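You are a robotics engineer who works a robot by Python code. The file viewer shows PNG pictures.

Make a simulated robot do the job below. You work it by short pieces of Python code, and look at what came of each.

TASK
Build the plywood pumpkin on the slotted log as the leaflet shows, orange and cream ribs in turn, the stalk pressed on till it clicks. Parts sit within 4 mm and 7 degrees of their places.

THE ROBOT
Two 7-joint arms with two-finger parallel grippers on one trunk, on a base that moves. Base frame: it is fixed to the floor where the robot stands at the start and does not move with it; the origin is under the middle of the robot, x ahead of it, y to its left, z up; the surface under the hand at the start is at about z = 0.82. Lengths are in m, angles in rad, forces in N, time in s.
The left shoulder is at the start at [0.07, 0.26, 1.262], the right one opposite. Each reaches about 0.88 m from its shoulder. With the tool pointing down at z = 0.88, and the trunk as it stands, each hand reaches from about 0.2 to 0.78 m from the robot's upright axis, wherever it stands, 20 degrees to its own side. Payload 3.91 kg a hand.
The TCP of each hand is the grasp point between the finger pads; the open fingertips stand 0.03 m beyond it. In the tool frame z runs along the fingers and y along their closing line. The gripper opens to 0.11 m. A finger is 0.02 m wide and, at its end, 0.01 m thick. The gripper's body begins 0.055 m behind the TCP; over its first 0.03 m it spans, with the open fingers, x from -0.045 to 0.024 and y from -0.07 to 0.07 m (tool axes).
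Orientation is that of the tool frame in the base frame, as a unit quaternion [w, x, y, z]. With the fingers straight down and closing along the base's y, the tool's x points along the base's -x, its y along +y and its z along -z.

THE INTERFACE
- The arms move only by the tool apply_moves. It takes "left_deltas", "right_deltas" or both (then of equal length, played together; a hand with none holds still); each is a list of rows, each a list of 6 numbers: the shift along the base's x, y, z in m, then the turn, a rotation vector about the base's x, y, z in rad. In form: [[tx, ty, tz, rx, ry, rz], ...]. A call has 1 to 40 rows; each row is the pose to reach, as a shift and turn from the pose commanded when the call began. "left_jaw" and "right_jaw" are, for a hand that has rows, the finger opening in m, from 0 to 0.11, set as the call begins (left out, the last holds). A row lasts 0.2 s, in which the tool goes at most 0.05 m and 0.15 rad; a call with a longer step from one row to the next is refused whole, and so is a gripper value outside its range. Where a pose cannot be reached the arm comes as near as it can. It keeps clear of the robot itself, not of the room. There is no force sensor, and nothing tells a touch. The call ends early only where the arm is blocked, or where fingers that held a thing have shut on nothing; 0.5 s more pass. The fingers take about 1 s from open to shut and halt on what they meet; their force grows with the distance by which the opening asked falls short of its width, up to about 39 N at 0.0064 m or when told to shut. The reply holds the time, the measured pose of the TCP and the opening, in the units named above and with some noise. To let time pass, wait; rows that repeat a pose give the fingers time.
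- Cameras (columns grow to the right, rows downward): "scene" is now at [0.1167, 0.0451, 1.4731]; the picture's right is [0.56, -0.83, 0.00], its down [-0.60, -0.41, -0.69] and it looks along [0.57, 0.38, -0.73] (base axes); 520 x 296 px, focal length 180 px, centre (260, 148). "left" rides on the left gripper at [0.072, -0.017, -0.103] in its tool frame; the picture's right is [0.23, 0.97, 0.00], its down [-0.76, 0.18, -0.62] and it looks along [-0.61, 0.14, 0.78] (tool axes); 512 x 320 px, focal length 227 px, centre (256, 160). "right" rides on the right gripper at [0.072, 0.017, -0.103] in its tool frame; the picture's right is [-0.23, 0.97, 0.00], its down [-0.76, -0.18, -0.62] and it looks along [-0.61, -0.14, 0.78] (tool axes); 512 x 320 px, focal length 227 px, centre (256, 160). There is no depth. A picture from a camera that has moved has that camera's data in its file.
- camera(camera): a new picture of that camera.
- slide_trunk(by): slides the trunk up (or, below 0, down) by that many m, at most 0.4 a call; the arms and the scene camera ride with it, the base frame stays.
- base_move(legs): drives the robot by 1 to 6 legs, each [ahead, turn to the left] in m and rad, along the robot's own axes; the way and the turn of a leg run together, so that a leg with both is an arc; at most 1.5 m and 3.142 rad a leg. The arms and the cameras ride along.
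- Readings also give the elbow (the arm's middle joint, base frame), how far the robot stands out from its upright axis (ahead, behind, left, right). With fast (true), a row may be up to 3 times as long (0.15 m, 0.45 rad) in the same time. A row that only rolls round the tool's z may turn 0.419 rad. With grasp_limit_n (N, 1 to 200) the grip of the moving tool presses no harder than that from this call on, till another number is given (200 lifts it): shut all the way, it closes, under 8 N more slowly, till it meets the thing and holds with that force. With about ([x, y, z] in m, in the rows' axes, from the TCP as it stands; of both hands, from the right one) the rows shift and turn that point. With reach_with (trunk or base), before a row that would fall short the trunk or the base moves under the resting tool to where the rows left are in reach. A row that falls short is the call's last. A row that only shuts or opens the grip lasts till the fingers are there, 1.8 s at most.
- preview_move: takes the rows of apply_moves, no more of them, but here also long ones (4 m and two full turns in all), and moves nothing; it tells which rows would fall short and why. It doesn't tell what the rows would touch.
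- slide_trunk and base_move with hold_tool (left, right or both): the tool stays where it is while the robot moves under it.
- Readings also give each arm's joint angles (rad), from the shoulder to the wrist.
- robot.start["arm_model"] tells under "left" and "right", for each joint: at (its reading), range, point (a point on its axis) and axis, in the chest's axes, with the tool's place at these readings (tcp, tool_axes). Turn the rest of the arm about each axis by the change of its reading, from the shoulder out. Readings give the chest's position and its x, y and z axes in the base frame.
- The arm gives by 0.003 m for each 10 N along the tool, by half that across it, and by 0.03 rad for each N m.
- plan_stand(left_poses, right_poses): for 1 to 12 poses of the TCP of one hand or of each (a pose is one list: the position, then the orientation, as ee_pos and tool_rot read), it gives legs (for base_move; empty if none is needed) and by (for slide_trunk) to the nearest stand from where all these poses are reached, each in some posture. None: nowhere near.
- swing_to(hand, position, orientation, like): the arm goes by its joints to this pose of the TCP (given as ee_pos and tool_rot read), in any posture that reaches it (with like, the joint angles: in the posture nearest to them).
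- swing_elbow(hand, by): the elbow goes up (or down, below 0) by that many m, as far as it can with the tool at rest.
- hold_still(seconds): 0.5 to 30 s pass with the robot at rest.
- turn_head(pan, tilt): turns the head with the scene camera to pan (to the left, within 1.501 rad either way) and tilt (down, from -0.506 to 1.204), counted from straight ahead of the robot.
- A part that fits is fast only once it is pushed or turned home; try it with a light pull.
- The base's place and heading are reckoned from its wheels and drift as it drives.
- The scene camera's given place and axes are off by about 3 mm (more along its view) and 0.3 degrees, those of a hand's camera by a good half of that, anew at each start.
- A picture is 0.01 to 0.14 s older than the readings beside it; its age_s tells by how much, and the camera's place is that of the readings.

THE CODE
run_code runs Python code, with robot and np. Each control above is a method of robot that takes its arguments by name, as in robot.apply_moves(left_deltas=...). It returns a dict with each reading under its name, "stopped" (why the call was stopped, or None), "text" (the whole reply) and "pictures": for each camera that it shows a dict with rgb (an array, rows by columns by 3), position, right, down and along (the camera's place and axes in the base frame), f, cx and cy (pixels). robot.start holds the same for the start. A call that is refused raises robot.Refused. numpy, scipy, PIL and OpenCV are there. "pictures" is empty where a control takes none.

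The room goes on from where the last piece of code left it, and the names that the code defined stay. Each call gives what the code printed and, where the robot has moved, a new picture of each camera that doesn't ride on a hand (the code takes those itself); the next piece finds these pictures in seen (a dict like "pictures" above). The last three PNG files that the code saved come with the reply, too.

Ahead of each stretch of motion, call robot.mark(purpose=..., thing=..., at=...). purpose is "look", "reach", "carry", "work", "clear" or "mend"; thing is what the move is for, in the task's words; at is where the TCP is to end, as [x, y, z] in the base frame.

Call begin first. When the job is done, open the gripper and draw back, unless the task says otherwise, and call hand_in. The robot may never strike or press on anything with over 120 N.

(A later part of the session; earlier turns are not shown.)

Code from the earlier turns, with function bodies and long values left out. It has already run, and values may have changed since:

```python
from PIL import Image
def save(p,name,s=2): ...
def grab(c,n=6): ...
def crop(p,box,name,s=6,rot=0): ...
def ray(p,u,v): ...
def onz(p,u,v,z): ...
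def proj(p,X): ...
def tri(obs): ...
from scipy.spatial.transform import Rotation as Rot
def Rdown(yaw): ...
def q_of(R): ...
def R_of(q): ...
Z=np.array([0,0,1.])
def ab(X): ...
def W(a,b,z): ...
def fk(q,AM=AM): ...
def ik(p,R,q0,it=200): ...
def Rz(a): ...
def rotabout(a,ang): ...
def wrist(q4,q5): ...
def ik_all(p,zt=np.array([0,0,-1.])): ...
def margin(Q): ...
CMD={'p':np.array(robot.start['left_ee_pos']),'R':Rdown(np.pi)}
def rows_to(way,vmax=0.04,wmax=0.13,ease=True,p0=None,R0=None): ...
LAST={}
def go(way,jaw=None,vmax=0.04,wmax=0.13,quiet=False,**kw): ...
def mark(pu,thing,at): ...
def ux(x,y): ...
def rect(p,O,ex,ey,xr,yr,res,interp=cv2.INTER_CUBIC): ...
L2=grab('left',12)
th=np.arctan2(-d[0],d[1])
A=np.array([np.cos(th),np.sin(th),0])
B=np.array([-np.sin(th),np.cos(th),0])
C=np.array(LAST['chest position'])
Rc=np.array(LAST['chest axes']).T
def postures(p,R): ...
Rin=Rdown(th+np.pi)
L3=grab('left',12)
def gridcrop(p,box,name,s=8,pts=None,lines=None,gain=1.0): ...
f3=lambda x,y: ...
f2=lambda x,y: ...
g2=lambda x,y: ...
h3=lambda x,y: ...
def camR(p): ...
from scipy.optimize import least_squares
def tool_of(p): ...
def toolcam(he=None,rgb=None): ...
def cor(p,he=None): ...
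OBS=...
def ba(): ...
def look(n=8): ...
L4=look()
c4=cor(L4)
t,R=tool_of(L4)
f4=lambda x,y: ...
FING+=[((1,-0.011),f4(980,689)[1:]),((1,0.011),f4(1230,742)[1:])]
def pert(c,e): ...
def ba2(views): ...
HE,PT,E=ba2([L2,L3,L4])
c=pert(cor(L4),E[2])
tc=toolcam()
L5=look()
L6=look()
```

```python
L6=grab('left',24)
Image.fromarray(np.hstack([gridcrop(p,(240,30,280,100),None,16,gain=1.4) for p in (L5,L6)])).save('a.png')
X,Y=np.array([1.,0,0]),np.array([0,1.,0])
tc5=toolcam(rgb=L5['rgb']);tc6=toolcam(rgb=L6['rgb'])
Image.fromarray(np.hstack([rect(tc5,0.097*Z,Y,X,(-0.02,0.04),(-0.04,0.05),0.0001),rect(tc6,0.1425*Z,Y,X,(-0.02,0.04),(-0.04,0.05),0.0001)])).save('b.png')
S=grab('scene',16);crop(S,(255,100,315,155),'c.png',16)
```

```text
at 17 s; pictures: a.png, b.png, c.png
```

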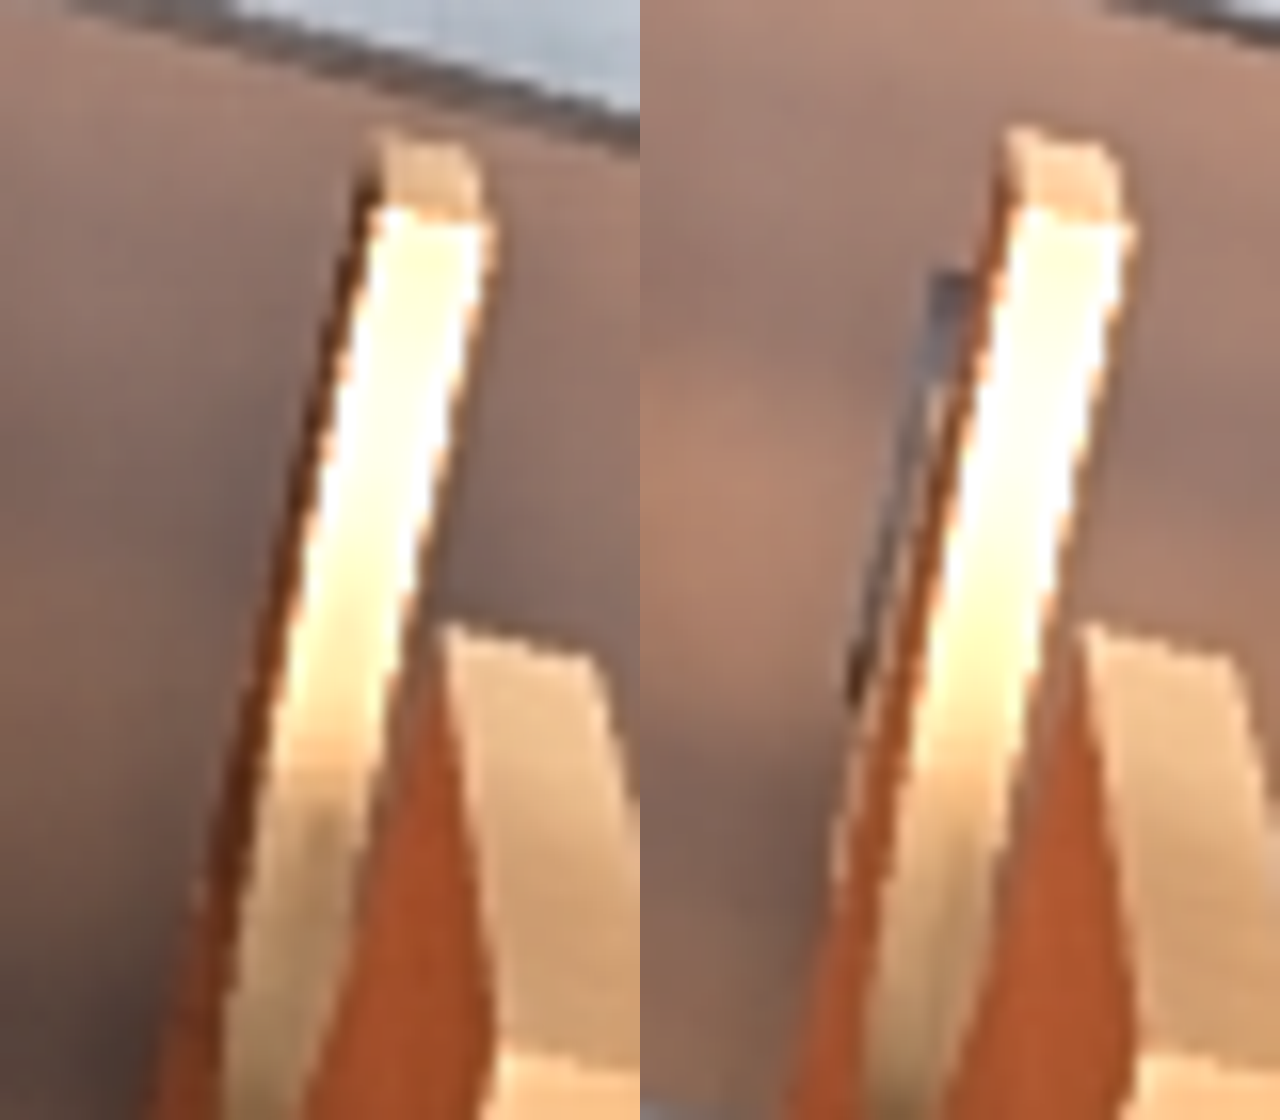

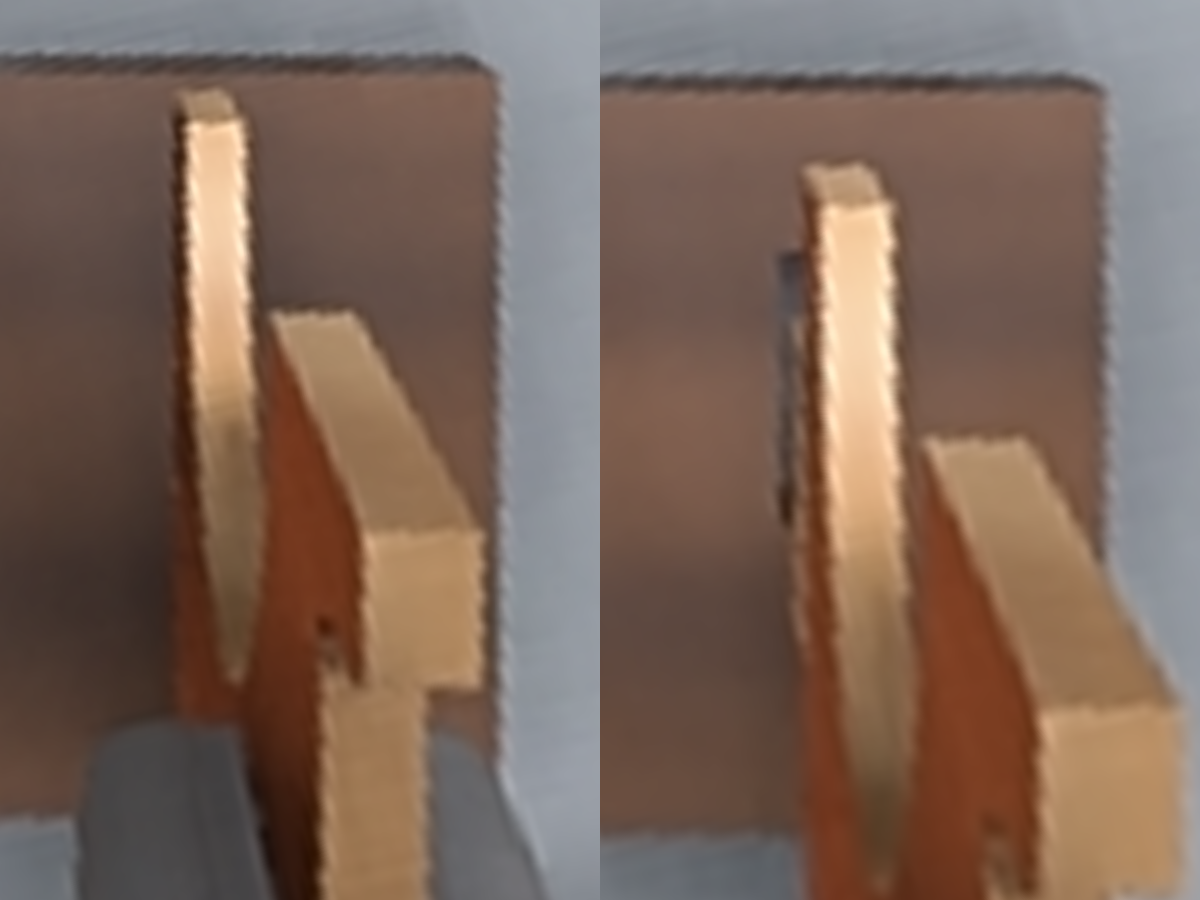

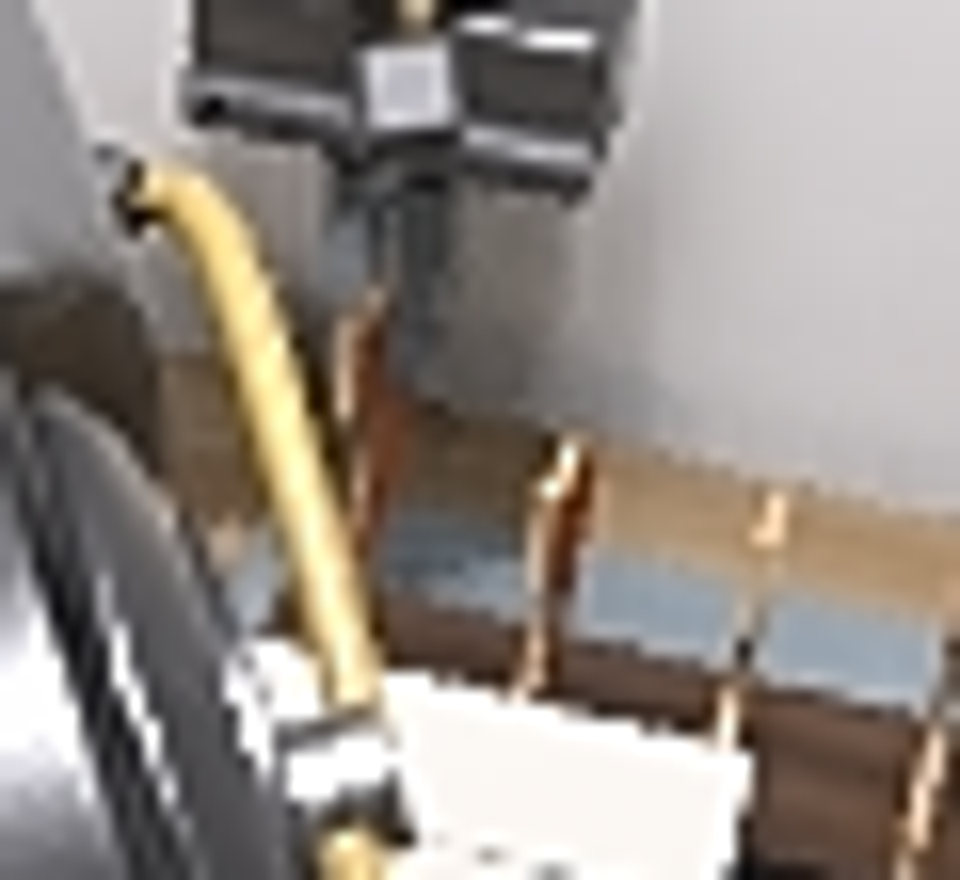

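```python
LOG=W(0.7166,0.6085,0.86);PHI=th+np.radians(-8.6);RS=0.042
def er(a): return np.array([np.cos(a),np.sin(a),0])
TAB=np.array([0.0133,0,0.097])
def seat(k,h=0,tab=None):
    tab=TAB if tab is None else tab
    a=PHI+k*np.pi/4;R=Rdown(a+np.pi)
    return LOG+RS*er(a)-R@tab+h*Z,R
p,R=seat(0,0.055)
way=[(W(0.775,0.45,1.015),Rdown(th+np.pi-0.07)),(p+0.003*A,R)]
print(robot.preview_move(left_deltas=rows_to(way+[seat(0)]))['text'])
mark('carry','orange rib',seat(0)[0])
go(way)
L7=look();save(L7,'a.png',3)
```

```text
every row is in reach
t 19.0 p [0.5345 0.8201 1.0129] err mm [-1.2 -0.2  0.9] rot deg [-0.11 -0.01 -0.03] w 0.0044 q [0.473, 1.977, -1.538, 1.115, -0.705, 0.735, 1.95] elb [0.548 0.511 1.37 ]
# 3 tool ab [0.7742 0.5998 1.0125] vs cmd mm [-0.1 -0.4  0.5] rot [-0.01  0.01  0.15]
at 19 s; pictures: scene, a.png
```

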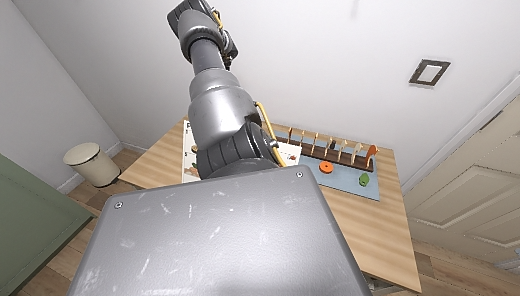

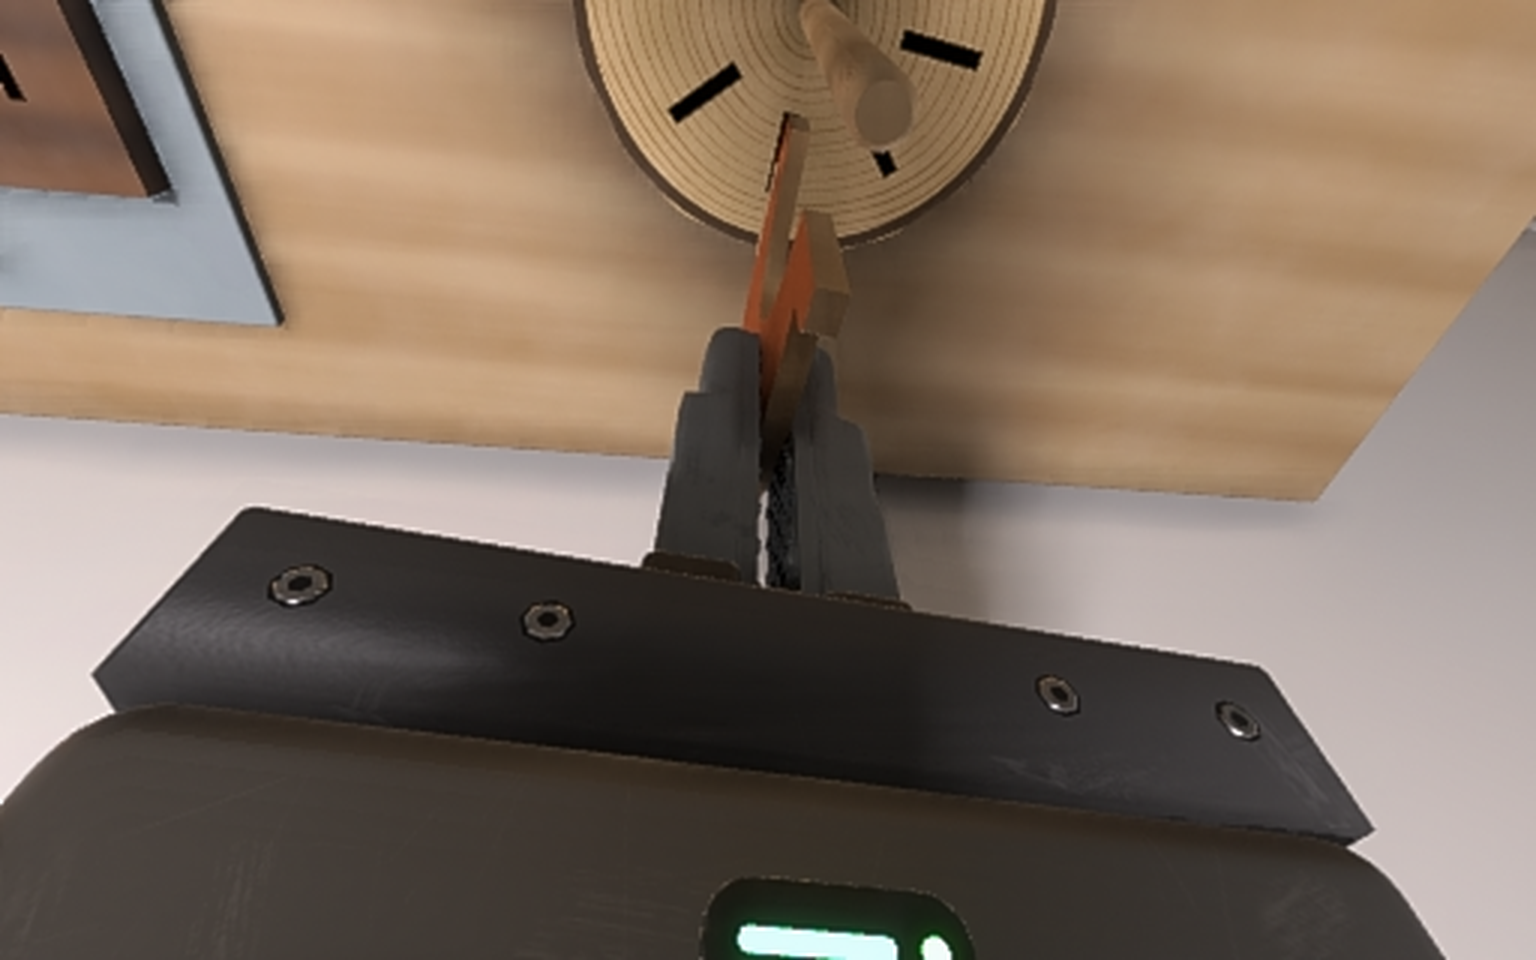

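```python
from scipy.ndimage import map_coordinates
SHP=np.array([0.0286,0.0554,0.0050,0.072])  # slot r in, r out, width, rim radius
def samp(g,uv): return map_coordinates(g,[uv[...,1]-0.5,uv[...,0]-0.5],order=1,mode='constant',cval=np.nan)
def find_edges(c,log,phi,ks,rng=0.002,rim=True,dark=0.35):
    g=c['rgb'].astype(float)@[0.4,0.5,0.1];out=[];ts=np.linspace(-rng,rng,41)
    r0,r1,w,Rr=SHP;cand=[]
    for k in ks:
        e=er(phi+k*np.pi/4);n=np.cross(Z,e)
        for r in np.linspace(r0+0.0025,r1-0.0025,12):
            for sg in (1,-1): cand.append((k,sg,log+r*e+sg*w/2*n,sg*n))
        for y in (-0.0008,0,0.0008):
            cand.append((k,2,log+r1*e+y*n,e));cand.append((k,-2,log+r0*e+y*n,-e))
    if rim:
        for a in np.radians(np.arange(0,360,4)): cand.append((0,0,log+Rr*er(a),-er(a)))
    for k,ty,P_,n in cand:
        uv=proj(c,P_+ts[:,None]*n);v=samp(g,uv)
        if np.isnan(v).any() or uv[:,1].min()<1.5: continue
        gr=np.convolve(np.gradient(v),np.ones(5)/5,'same');i=gr.argmax()
        if i<4 or i>36: continue
        lo=v[max(0,i-14):i].min();hi=np.median(v[min(39,i+7):min(41,i+18)])
        if hi<45 or lo>(0.7 if ty==0 else dark)*hi: continue
        m=(lo+hi)/2;j=[j for j in range(max(0,i-8),min(40,i+8)) if v[j]<=m<v[j+1]]
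        if not j: continue
        j=j[0];f=(m-v[j])/(v[j+1]-v[j]);out.append((k,ty,*(uv[j]+f*(uv[j+1]-uv[j]))))
    return np.array(out)
def edge_res(c,Eg,log,phi,shp):
    d=c['along']+np.outer((Eg[:,2]-c['cx'])/c['f'],c['right'])+np.outer((Eg[:,3]-c['cy'])/c['f'],c['down'])
    Pw=c['position']+d*((log[2]-c['position'][2])/d[:,2])[:,None]-log
    a=phi+Eg[:,0]*np.pi/4;r=Pw[:,0]*np.cos(a)+Pw[:,1]*np.sin(a);y=-Pw[:,0]*np.sin(a)+Pw[:,1]*np.cos(a);ty=Eg[:,1]
    return np.select([ty==0,ty==2,ty==-2],[np.hypot(r,y)-shp[3],r-shp[1],shp[0]-r],ty*y-shp[2]/2)
c7=cor(L7);c3=cor(L3)
# coarse: the same slot's centre in both views
Xs,e=tri([(c7,705/3,93/3),(c3,*h3(477,811))]);print(ab(Xs),e)
LOG=Xs-RS*er(PHI-np.pi/4);print(ab(LOG))
for it in range(3):
    E7=find_edges(c7,LOG,PHI,[-1,1,2]);E3=find_edges(c3,LOG,PHI,[-2,-1,0,1],rng=0.003)
    s=least_squares(lambda x:np.r_[edge_res(c7,E7,x[:3],x[3],x[4:]),0.5*edge_res(c3,E3,x[:3],x[3],x[4:])]*1000,np.r_[LOG,PHI,SHP],loss='soft_l1',f_scale=0.15,x_scale=0.001)
    LOG,PHI,SHP=s.x[:3],s.x[3],s.x[4:];print(ab(LOG),np.degrees(PHI-th),SHP*1000,len(E7),len(E3),np.median(np.abs(s.fun)))
gridcrop(L7,(185,0,360,120),'a.png',8,pts=E7[:,2:])
o,d=ray(c7,885/3,112/3);tt=((LOG-o)[:2]@d[:2])/(d[:2]@d[:2]);print('dowel top',ab(o+tt*d))
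```

```text
[0.7392 0.577  0.8586] [array([ 0. , -0.2]), array([-0.1,  0.1])]
[0.7142 0.6108 0.8586]
[0.7146 0.6109 0.8582] -8.883397296956401 [28.9453 55.399   4.986  71.0795] 110 167 0.10750341399046442
[0.7146 0.6109 0.8582] -8.883537894056127 [28.9303 55.4122  4.9834 71.0968] 111 168 0.10938229963493805
[0.7146 0.6109 0.8582] -8.88342719027631 [28.9285 55.4131  4.9834 71.0967] 111 168 0.11125298372206198
dowel top [0.7144 0.6112 1.0166]
at 19 s; pictures: a.png
```

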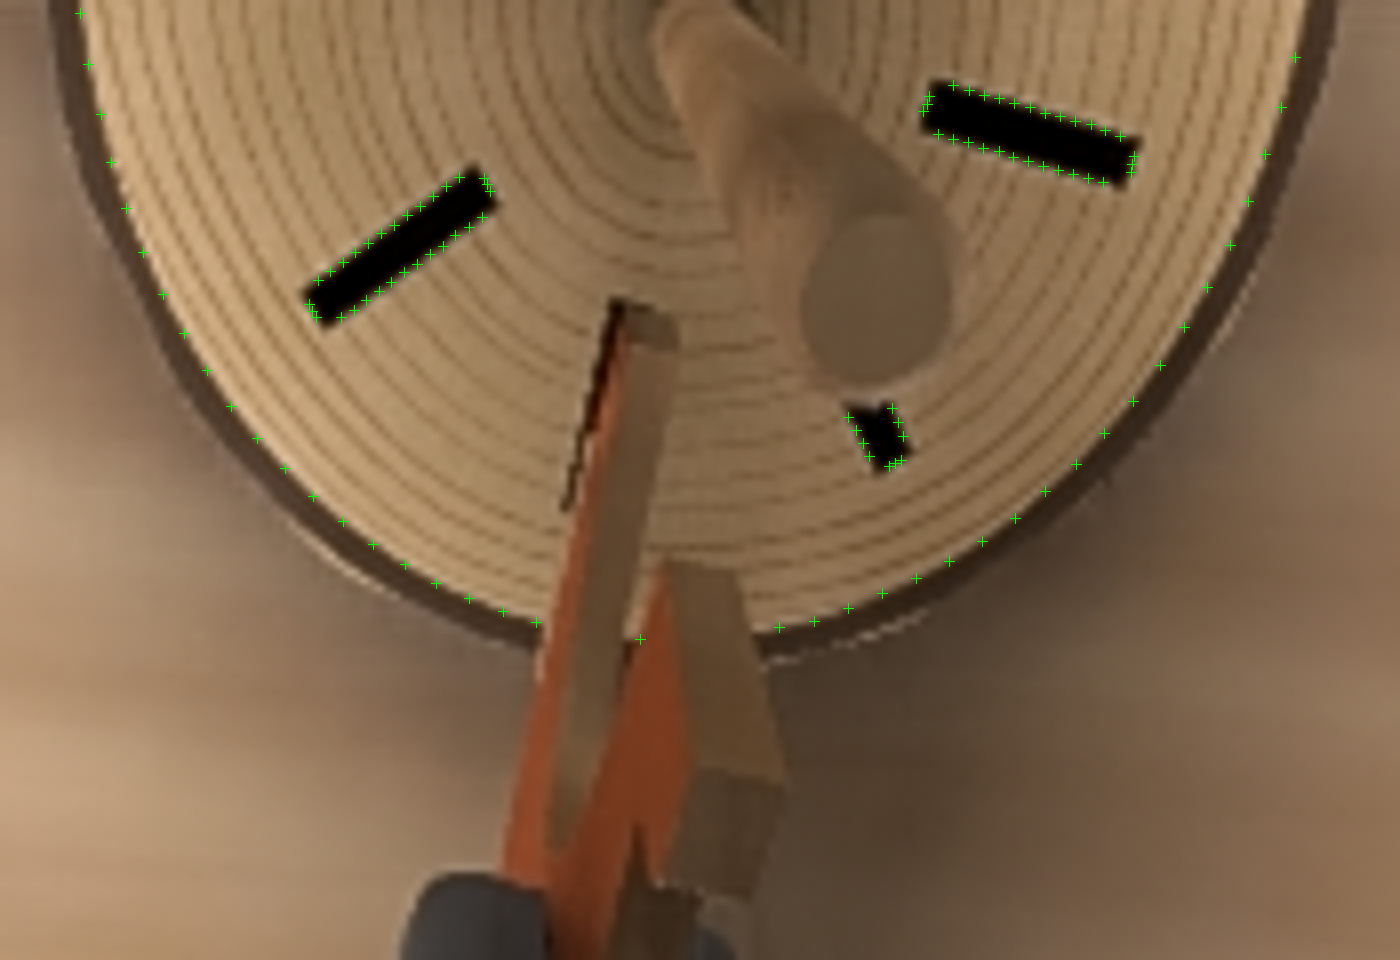

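```python
RS=(SHP[0]+SHP[1])/2
FILLED=set()
def fitlog(p,ks=None,show=None,zs=0.001):
    c=cor(p);log,phi=LOG.copy(),PHI
    ks=[k for k in range(8) if k not in FILLED] if ks is None else ks
    for rng in (0.0035,0.002,0.002):
        Eg=find_edges(c,log,phi,ks,rng=rng)
        s=least_squares(lambda x:np.r_[edge_res(c,Eg,x[:3],x[3],SHP)*1000,0.3*(x[2]-LOG[2])/zs,0.3*(x[3]-PHI)/0.005],np.r_[log,phi],loss='cauchy' if rng<0.003 else 'soft_l1',f_scale=0.25,x_scale=0.001)
        log,phi=s.x[:3],s.x[3]
    ok=np.abs(s.fun[:-2])<0.5
    print('  log',ab(log),round(np.degrees(phi-th),2),'n slot',int((ok&(Eg[:,1]!=0)).sum()),'rim',int((ok&(Eg[:,1]==0)).sum()),'out',int((~ok).sum()),'med',round(np.median(np.abs(s.fun)),3))
    return log,phi,Eg[ok]
def sloterr(p,k,name=None,tab=None):
    tab=TAB if tab is None else tab
    log,phi,Eg=fitlog(p,[j for j in range(8) if j not in FILLED and j!=k%8]);t,R=tool_of(p);a=phi+k*np.pi/4
    d=log+RS*er(a)-(t+R@tab);dy=(a+np.pi-np.arctan2(R[1,0],R[0,0])+np.pi)%(2*np.pi)-np.pi
    print('  slot-tab mm: radial %.2f side %.2f z %.2f yaw %.2f'%(1000*d@er(a),1000*d@er(a+np.pi/2),1000*d[2],np.degrees(dy)))
    if name:
        e,n=er(a),er(a+np.pi/2);q=[log+r*e+y*n for r,y in [(SHP[0],-.0027),(SHP[1],-.0027),(SHP[1],.0027),(SHP[0],.0027),(SHP[0],-.0027)]]
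        gridcrop(p,(160,0,380,130),name,7,pts=Eg[:,2:],lines=[proj(cor(p),np.array(q))])
    return d,dy
d,dy=sloterr(L7,0)
go([(CMD['p']+d+0.021*Z,Rz(dy)@CMD['R'])],vmax=0.015)
L8=look();d,dy=sloterr(L8,0,'a.png')
```

```text
log [0.7147 0.6109 0.8585] -8.83 n slot 70 rim 38 out 3 med 0.089
  slot-tab mm: radial -5.03 side 1.91 z -56.95 yaw -0.38
t 20.6 p [0.5286 0.8213 0.9761] err mm [-1.8  0.1  0. ] rot deg [0.   0.   0.01] w 0.0044 q [0.562, 1.936, -1.648, 1.122, -0.653, 0.684, 1.962] elb [0.549 0.515 1.35 ]
# 4 tool ab [0.7689 0.6019 0.9764] vs cmd mm [-0.7 -0.9  0.3] rot [-0.2   0.07  0.15]
  log [0.7156 0.6094 0.8583] -8.64 n slot 72 rim 36 out 0 med 0.089
  slot-tab mm: radial 1.74 side -0.31 z -21.12 yaw 0.19
at 21 s; pictures: scene, a.png
```

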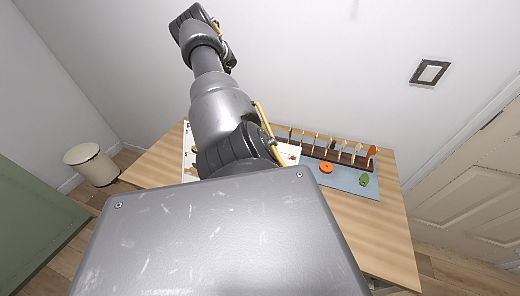

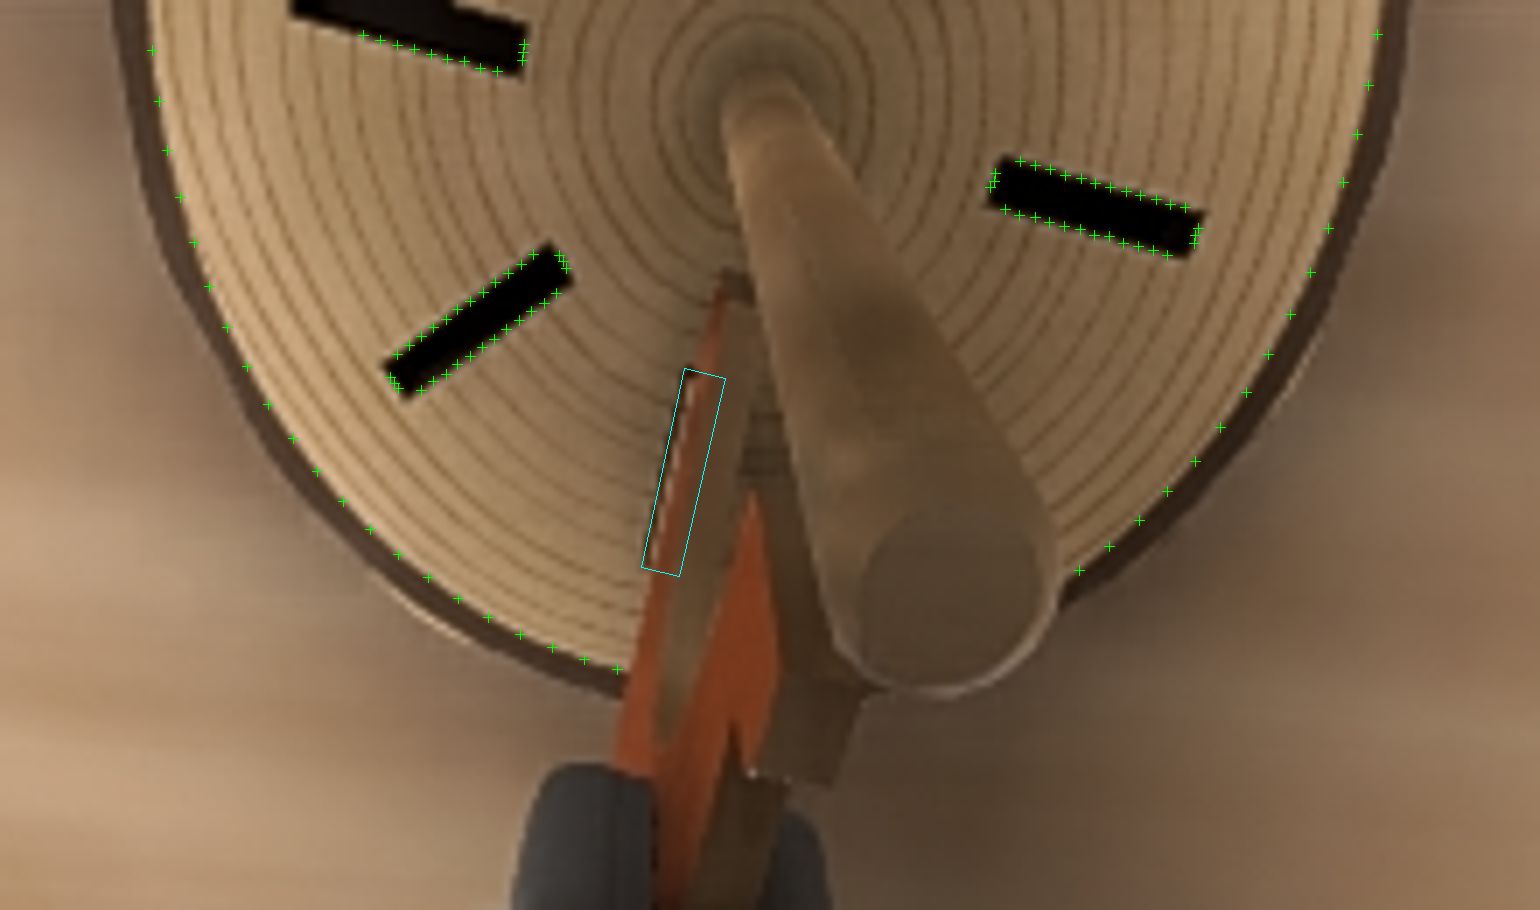

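```python
go([(CMD['p']+d+0.015*Z,CMD['R'])],vmax=0.015)
L9=look();d,dy=sloterr(L9,0,'a.png')
```

```text
t 21.3 p [0.5333 0.8219 0.9708] err mm [1.1 0.6 0.9] rot deg [0.11 0.01 0.01] w 0.0044 q [0.565, 1.918, -1.653, 1.105, -0.648, 0.682, 1.965] elb [0.552 0.516 1.346]
# 5 tool ab [0.7702 0.6027 0.9706] vs cmd mm [-1.   0.4  0.6] rot [-0.07 -0.06  0.04]
  log [0.714  0.6116 0.8581] -8.82 n slot 65 rim 34 out 1 med 0.112
  slot-tab mm: radial -1.57 side 0.21 z -15.41 yaw 0.12
at 21 s; pictures: scene, a.png
```

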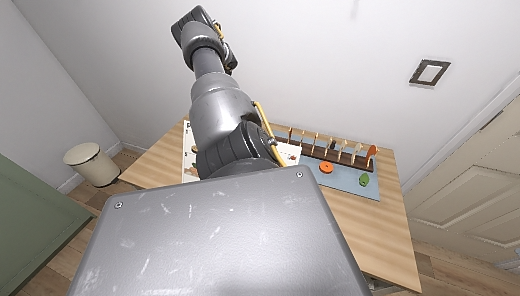

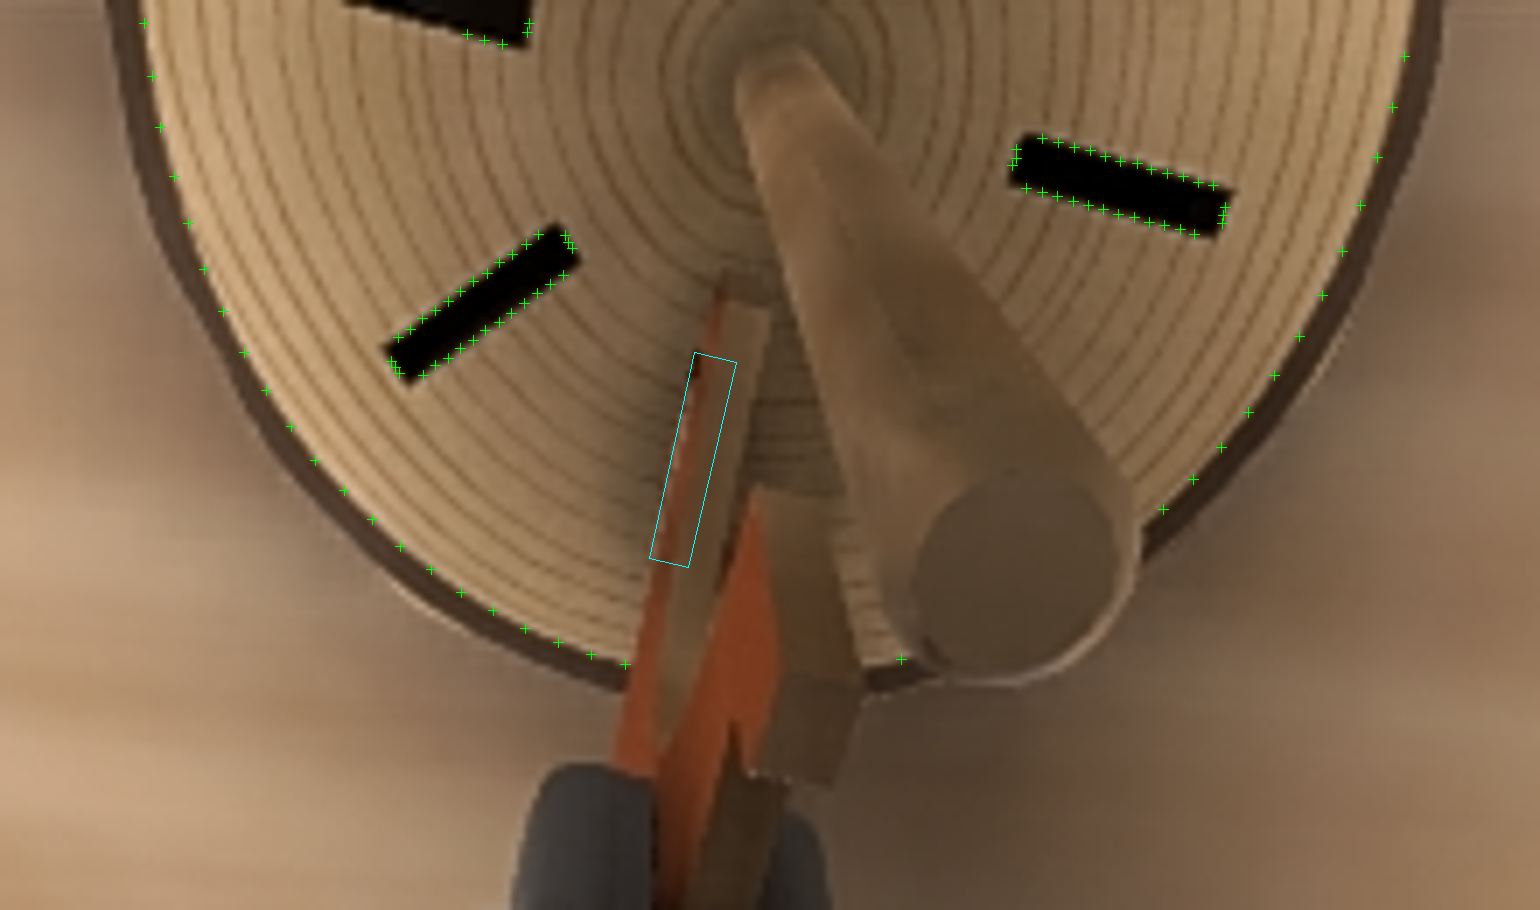

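```python
for i in range(2):
    p=look(4);d,dy=sloterr(p,0)
for q,p in (([0.473, 1.977, -1.538, 1.115, -0.705, 0.735, 1.95],L7),([0.562, 1.936, -1.648, 1.122, -0.653, 0.684, 1.962],L8),([0.565, 1.918, -1.653, 1.105, -0.648, 0.682, 1.965],L9)):
    print(ab(C+Rc@fk(q)[0]),ab(tool_of(p)[0]))
print(LAST['text'])
```

```text
# 6 tool ab [0.7702 0.6027 0.9706] vs cmd mm [-1.   0.4  0.6] rot [-0.07 -0.06  0.04]
  log [0.714  0.6116 0.8581] -8.82 n slot 65 rim 34 out 1 med 0.114
  slot-tab mm: radial -1.57 side 0.21 z -15.42 yaw 0.12
# 7 tool ab [0.7702 0.6027 0.9706] vs cmd mm [-1.   0.4  0.6] rot [-0.07 -0.06  0.04]
  log [0.714  0.6116 0.8581] -8.82 n slot 65 rim 34 out 1 med 0.113
  slot-tab mm: radial -1.57 side 0.21 z -15.41 yaw 0.12
[0.7735 0.6023 1.0113] [0.7742 0.5998 1.0125]
[0.767  0.6059 0.9765] [0.7689 0.6019 0.9764]
[0.7706 0.6043 0.9704] [0.7702 0.6027 0.9706]
clock: 21.3
left_ee_pos: [0.5333, 0.8219, 0.9708]
left_tool_rot: [0.0, -0.088, 0.996, 0.001]
left_gripper_width: 0.0044
left_joint angles: [0.565, 1.918, -1.653, 1.105, -0.648, 0.682, 1.965]
left_elbow: [0.3532, 0.6682, 1.3456]
right_ee_pos: [0.3899, -0.1606, 1.1204]
right_tool_rot: [0.0, 0.341, 0.94, 0.0]
right_gripper_width: 0.1102
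right_joint angles: [2.227, -0.255, -2.464, 1.318, -0.606, 0.85, -3.002]
right_elbow: [0.1339, -0.156, 1.465]
left joints allow a turn about the tool's z of: [6.283, -1.571]
trunk travel left (down, up): [-0.772, 0.168]
robot x, y, heading: [-0.0594, 0.194, -0.696]
stands out: [0.62, 0.284, 0.914, 0.329]
chest position: [-0.059, 0.196, 1.2622]
chest axes: [[0.7676, -0.6409, -0.0001], [0.6409, 0.7676, -0.0002], [0.0002, 0.0001, 1.0]]
head pan, tilt: [1.37, 0.799]
at 21 s; pictures: none, as the robot has not moved
```

```python
dd=d*[0.65,0.65,0]
go([(CMD['p']+dd-0.001*Z,CMD['R']),(CMD['p']+dd-0.008*Z,CMD['R'])],vmax=0.004)
p=look();d,dy=sloterr(p,0,'a.png')
```

```text
t 22.3 p [0.5308 0.8227 0.9704] err mm [-0.3  1.5  8.5] rot deg [ 0.15 -0.45  0.01] w 0.0044 q [0.579, 1.916, -1.67, 1.103, -0.639, 0.681, 1.967] elb [0.549 0.515 1.343]
# 8 tool ab [0.7704 0.6036 0.9711] vs cmd mm [0.1 1.  9.2] rot [-0.17 -0.41  0.11]
  log [0.7153 0.6125 0.8588] -8.74 n slot 67 rim 35 out 0 med 0.113
  slot-tab mm: radial -1.02 side 0.52 z -15.18 yaw 0.13
at 22 s; pictures: scene, a.png
```

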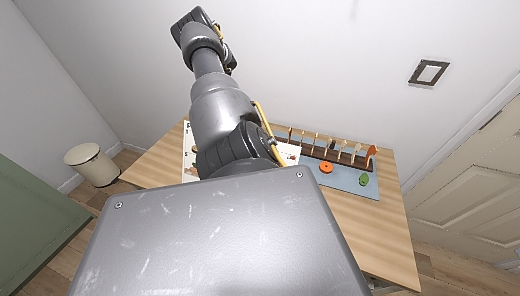

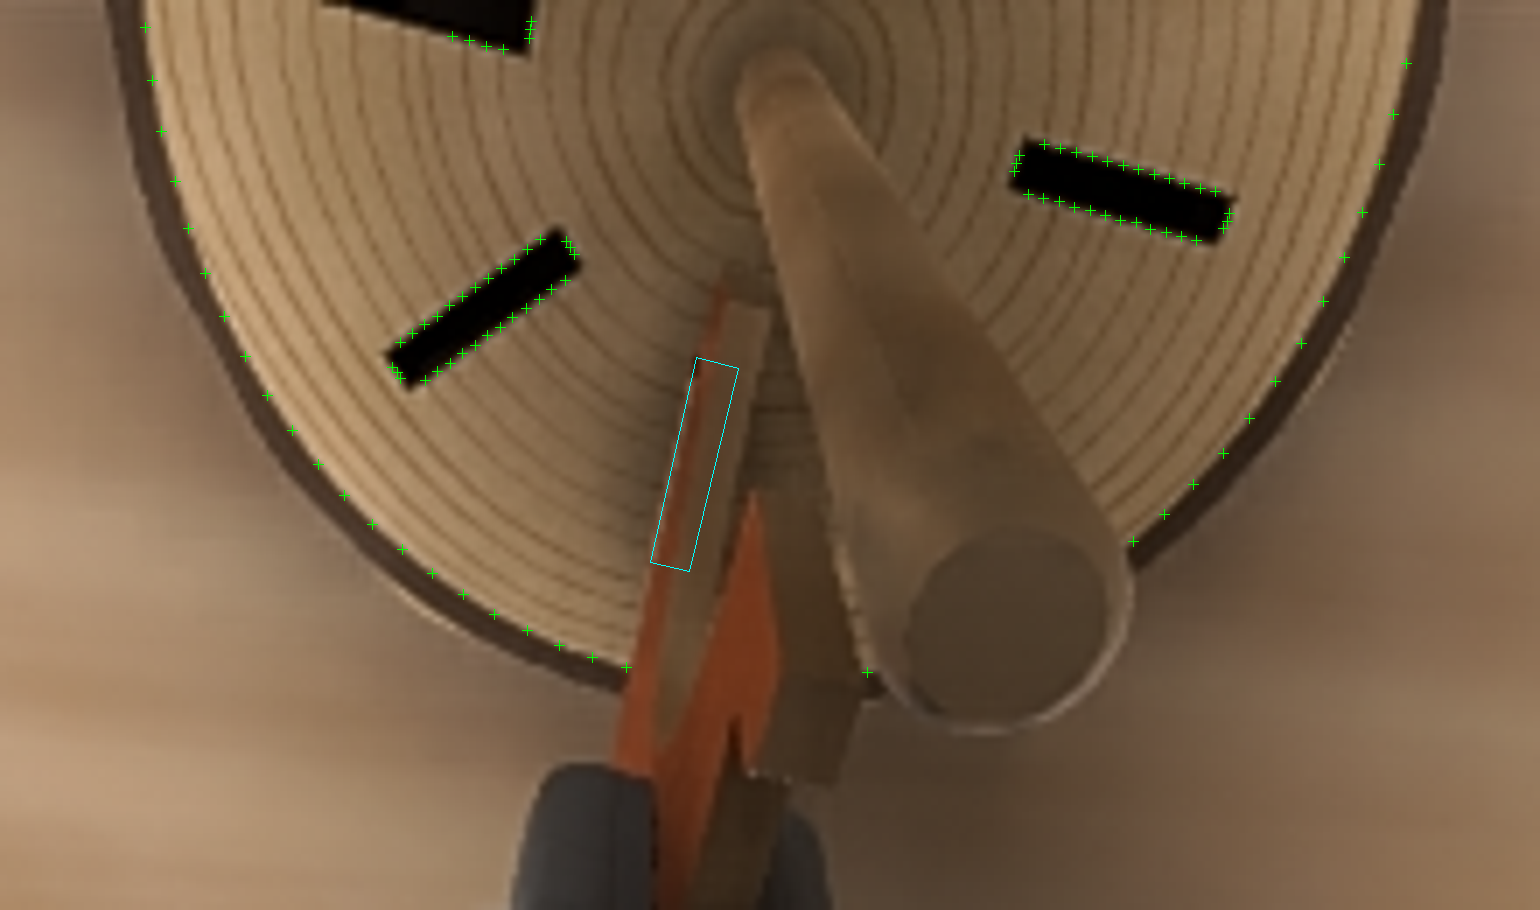

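```python
mark('mend','orange rib',seat(0)[0])
dd=d*[1,1,0]
go([(CMD['p']+0.0075*Z,CMD['R']),(CMD['p']+dd+0.0075*Z,CMD['R'])],vmax=0.01)
p=look();d,dy=sloterr(p,0,'a.png')
```

```text
t 23.0 p [0.5285 0.8211 0.9709] err mm [-1.5 -0.4  1.5] rot deg [-0.11 -0.01  0.13] w 0.0044 q [0.574, 1.922, -1.662, 1.112, -0.648, 0.682, 1.963] elb [0.551 0.516 1.347]
# 9 tool ab [0.7684 0.6031 0.9699] vs cmd mm [-0.9 -0.2  0.5] rot [-0.09  0.04  0.03]
  log [0.7142 0.6116 0.858 ] -8.81 n slot 71 rim 36 out 0 med 0.103
  slot-tab mm: radial 0.60 side 0.19 z -14.92 yaw 0.14
at 23 s; pictures: scene, a.png
```

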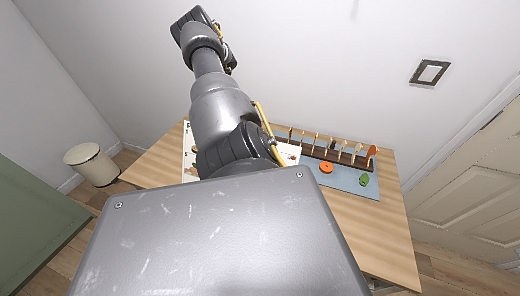

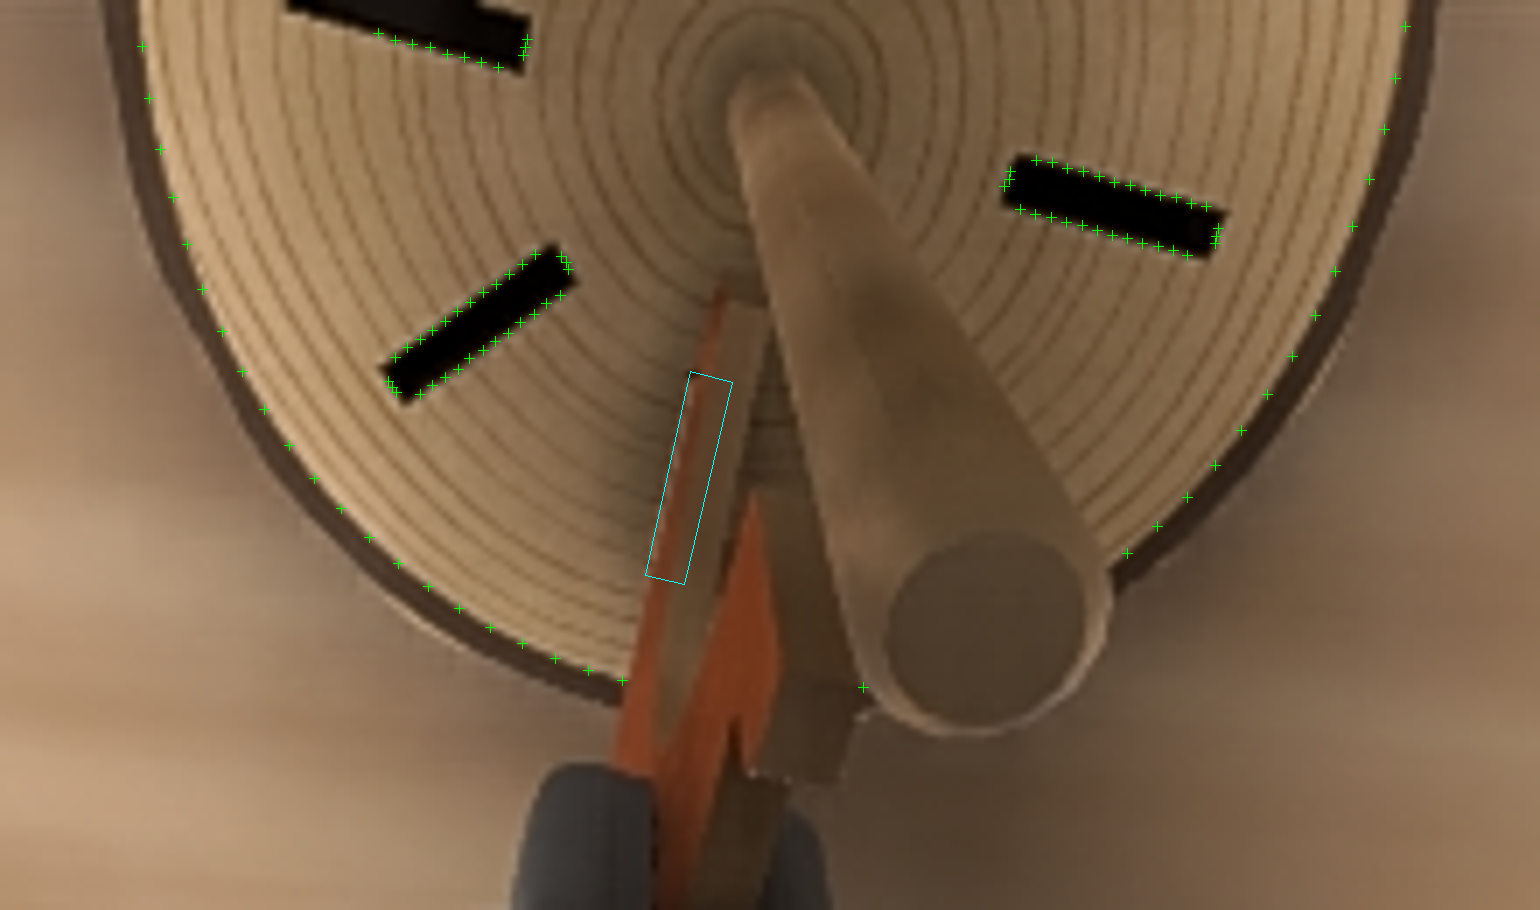

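```python
mark('carry','orange rib',seat(0)[0])
dd=0.0002*er(PHI)+0.0002*er(PHI+np.pi/2)
go([(CMD['p']+dd-0.004*Z,CMD['R'])],vmax=0.002)
p=look();d,dy=sloterr(p,0,'a.png')
```

```text
t 23.8 p [0.5297 0.8215 0.9666] err mm [-0.5 -0.3  1.2] rot deg [-0.25  0.21  0.01] w 0.0044 q [0.578, 1.911, -1.67, 1.103, -0.644, 0.682, 1.965] elb [0.552 0.515 1.342]
# 10 tool ab [0.7697 0.6029 0.9657] vs cmd mm [ 0.1 -0.5  0.3] rot [-0.11  0.15  0.09]
  log [0.715  0.6111 0.8577] -8.74 n slot 71 rim 35 out 0 med 0.117
  slot-tab mm: radial 0.40 side -0.06 z -11.04 yaw 0.15
at 24 s; pictures: scene, a.png
```

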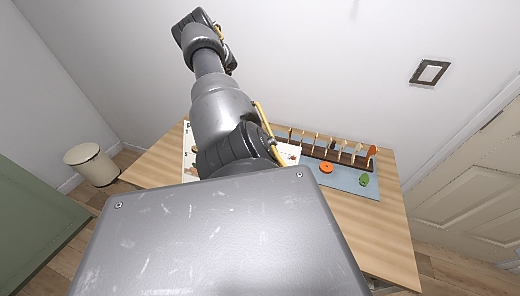

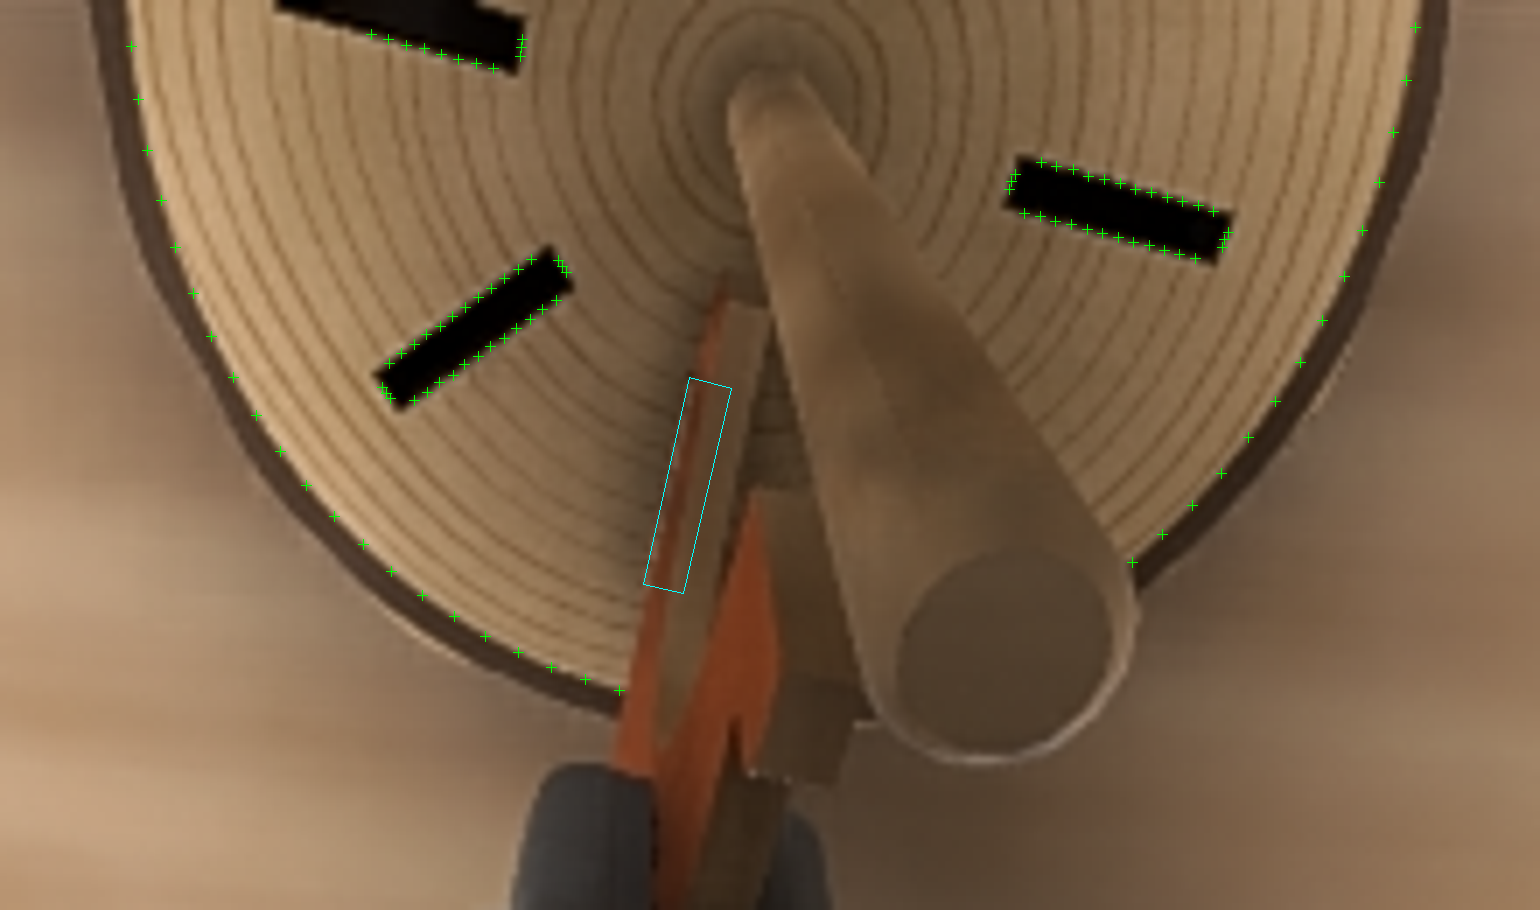

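```python
go([(CMD['p']-0.0135*Z,CMD['R'])],vmax=0.005)
p=look();d,dy=sloterr(p,0,'a.png');L10=p
```

```text
t 24.8 p [0.5299 0.8227 0.9575] err mm [-0.3  0.9  5.6] rot deg [-0.12  0.1   0.01] w 0.0044 q [0.599, 1.894, -1.702, 1.089, -0.627, 0.677, 1.972] elb [0.557 0.512 1.336]
# 11 tool ab [0.7691 0.6032 0.9569] vs cmd mm [-0.5 -0.3  4.9] rot [-0.02  0.1   0.02]
  log [0.7145 0.6115 0.8575] -8.83 n slot 72 rim 36 out 0 med 0.122
  slot-tab mm: radial 0.42 side -0.14 z -2.38 yaw 0.14
at 25 s; pictures: scene, a.png
```

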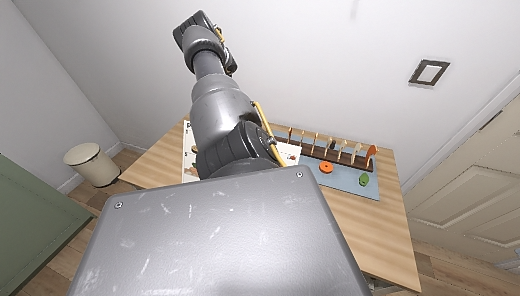

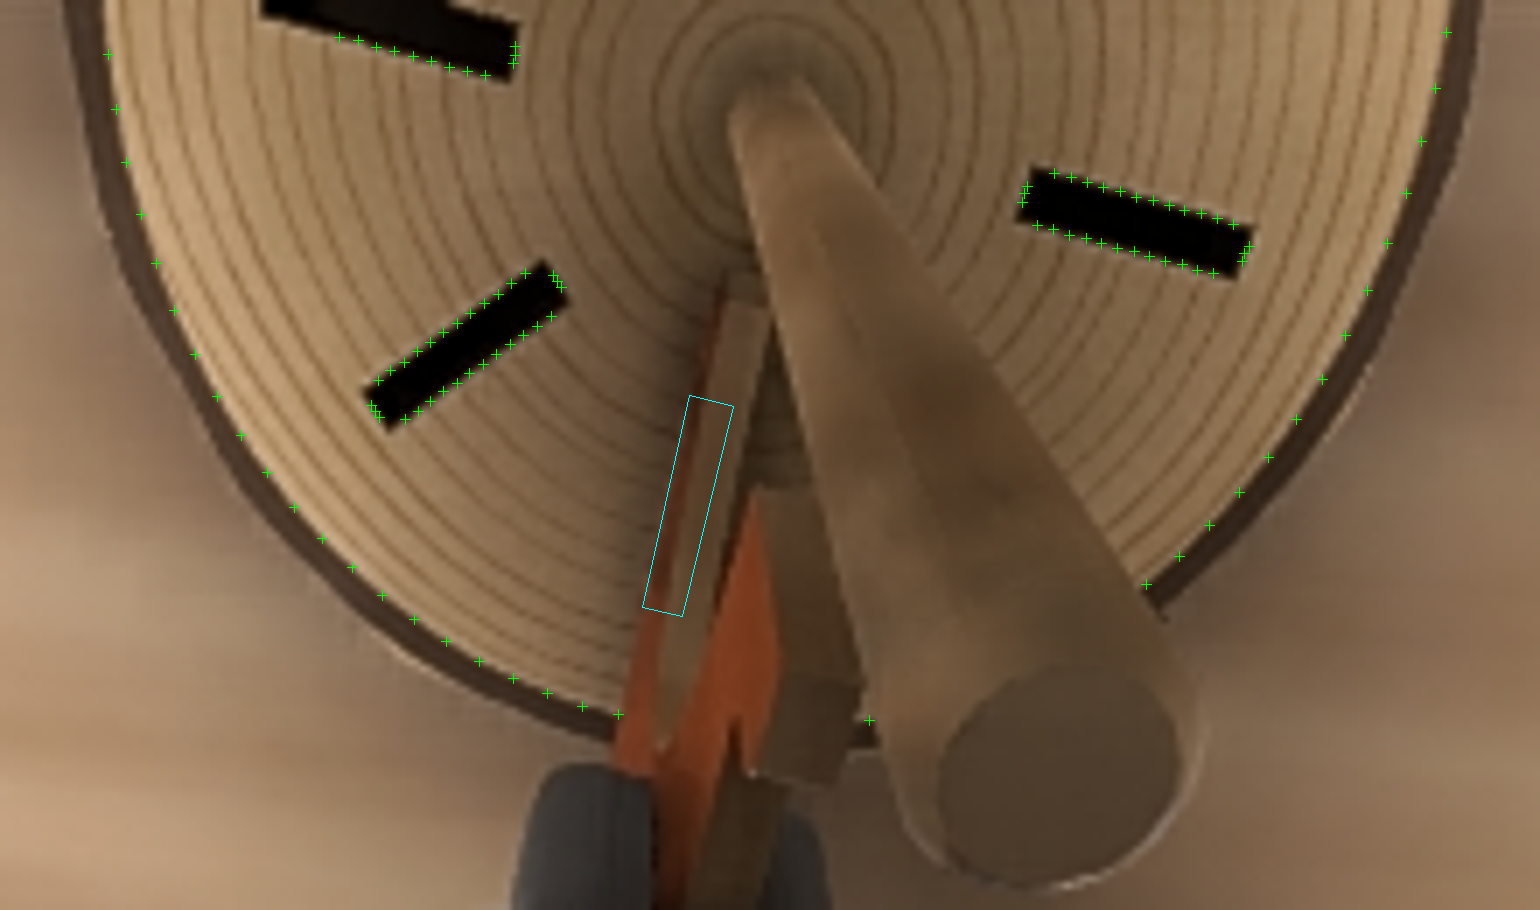

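```python
mark('work','orange rib',seat(0)[0])
go([(CMD['p']-0.004*Z,CMD['R'])],vmax=0.005)
p=look();d,dy=sloterr(p,0)
Image.fromarray(np.hstack([gridcrop(q,(235,20,300,125),None,9,gain=1.5) for q in (L5,L10,p)])).save('a.png')
```

```text
t 25.4 p [0.5297 0.8229 0.9574] err mm [-0.5  1.1  9.5] rot deg [0.   0.   0.13] w 0.0044 q [0.602, 1.888, -1.709, 1.079, -0.623, 0.684, 1.972] elb [0.554 0.514 1.334]
# 12 tool ab [0.7691 0.6034 0.9568] vs cmd mm [-0.5 -0.   8.9] rot [-0.06  0.05  0.1 ]
  log [0.7146 0.6115 0.8575] -8.82 n slot 72 rim 35 out 0 med 0.11
  slot-tab mm: radial 0.47 side -0.26 z -2.29 yaw 0.05
at 25 s; pictures: scene, a.png
```

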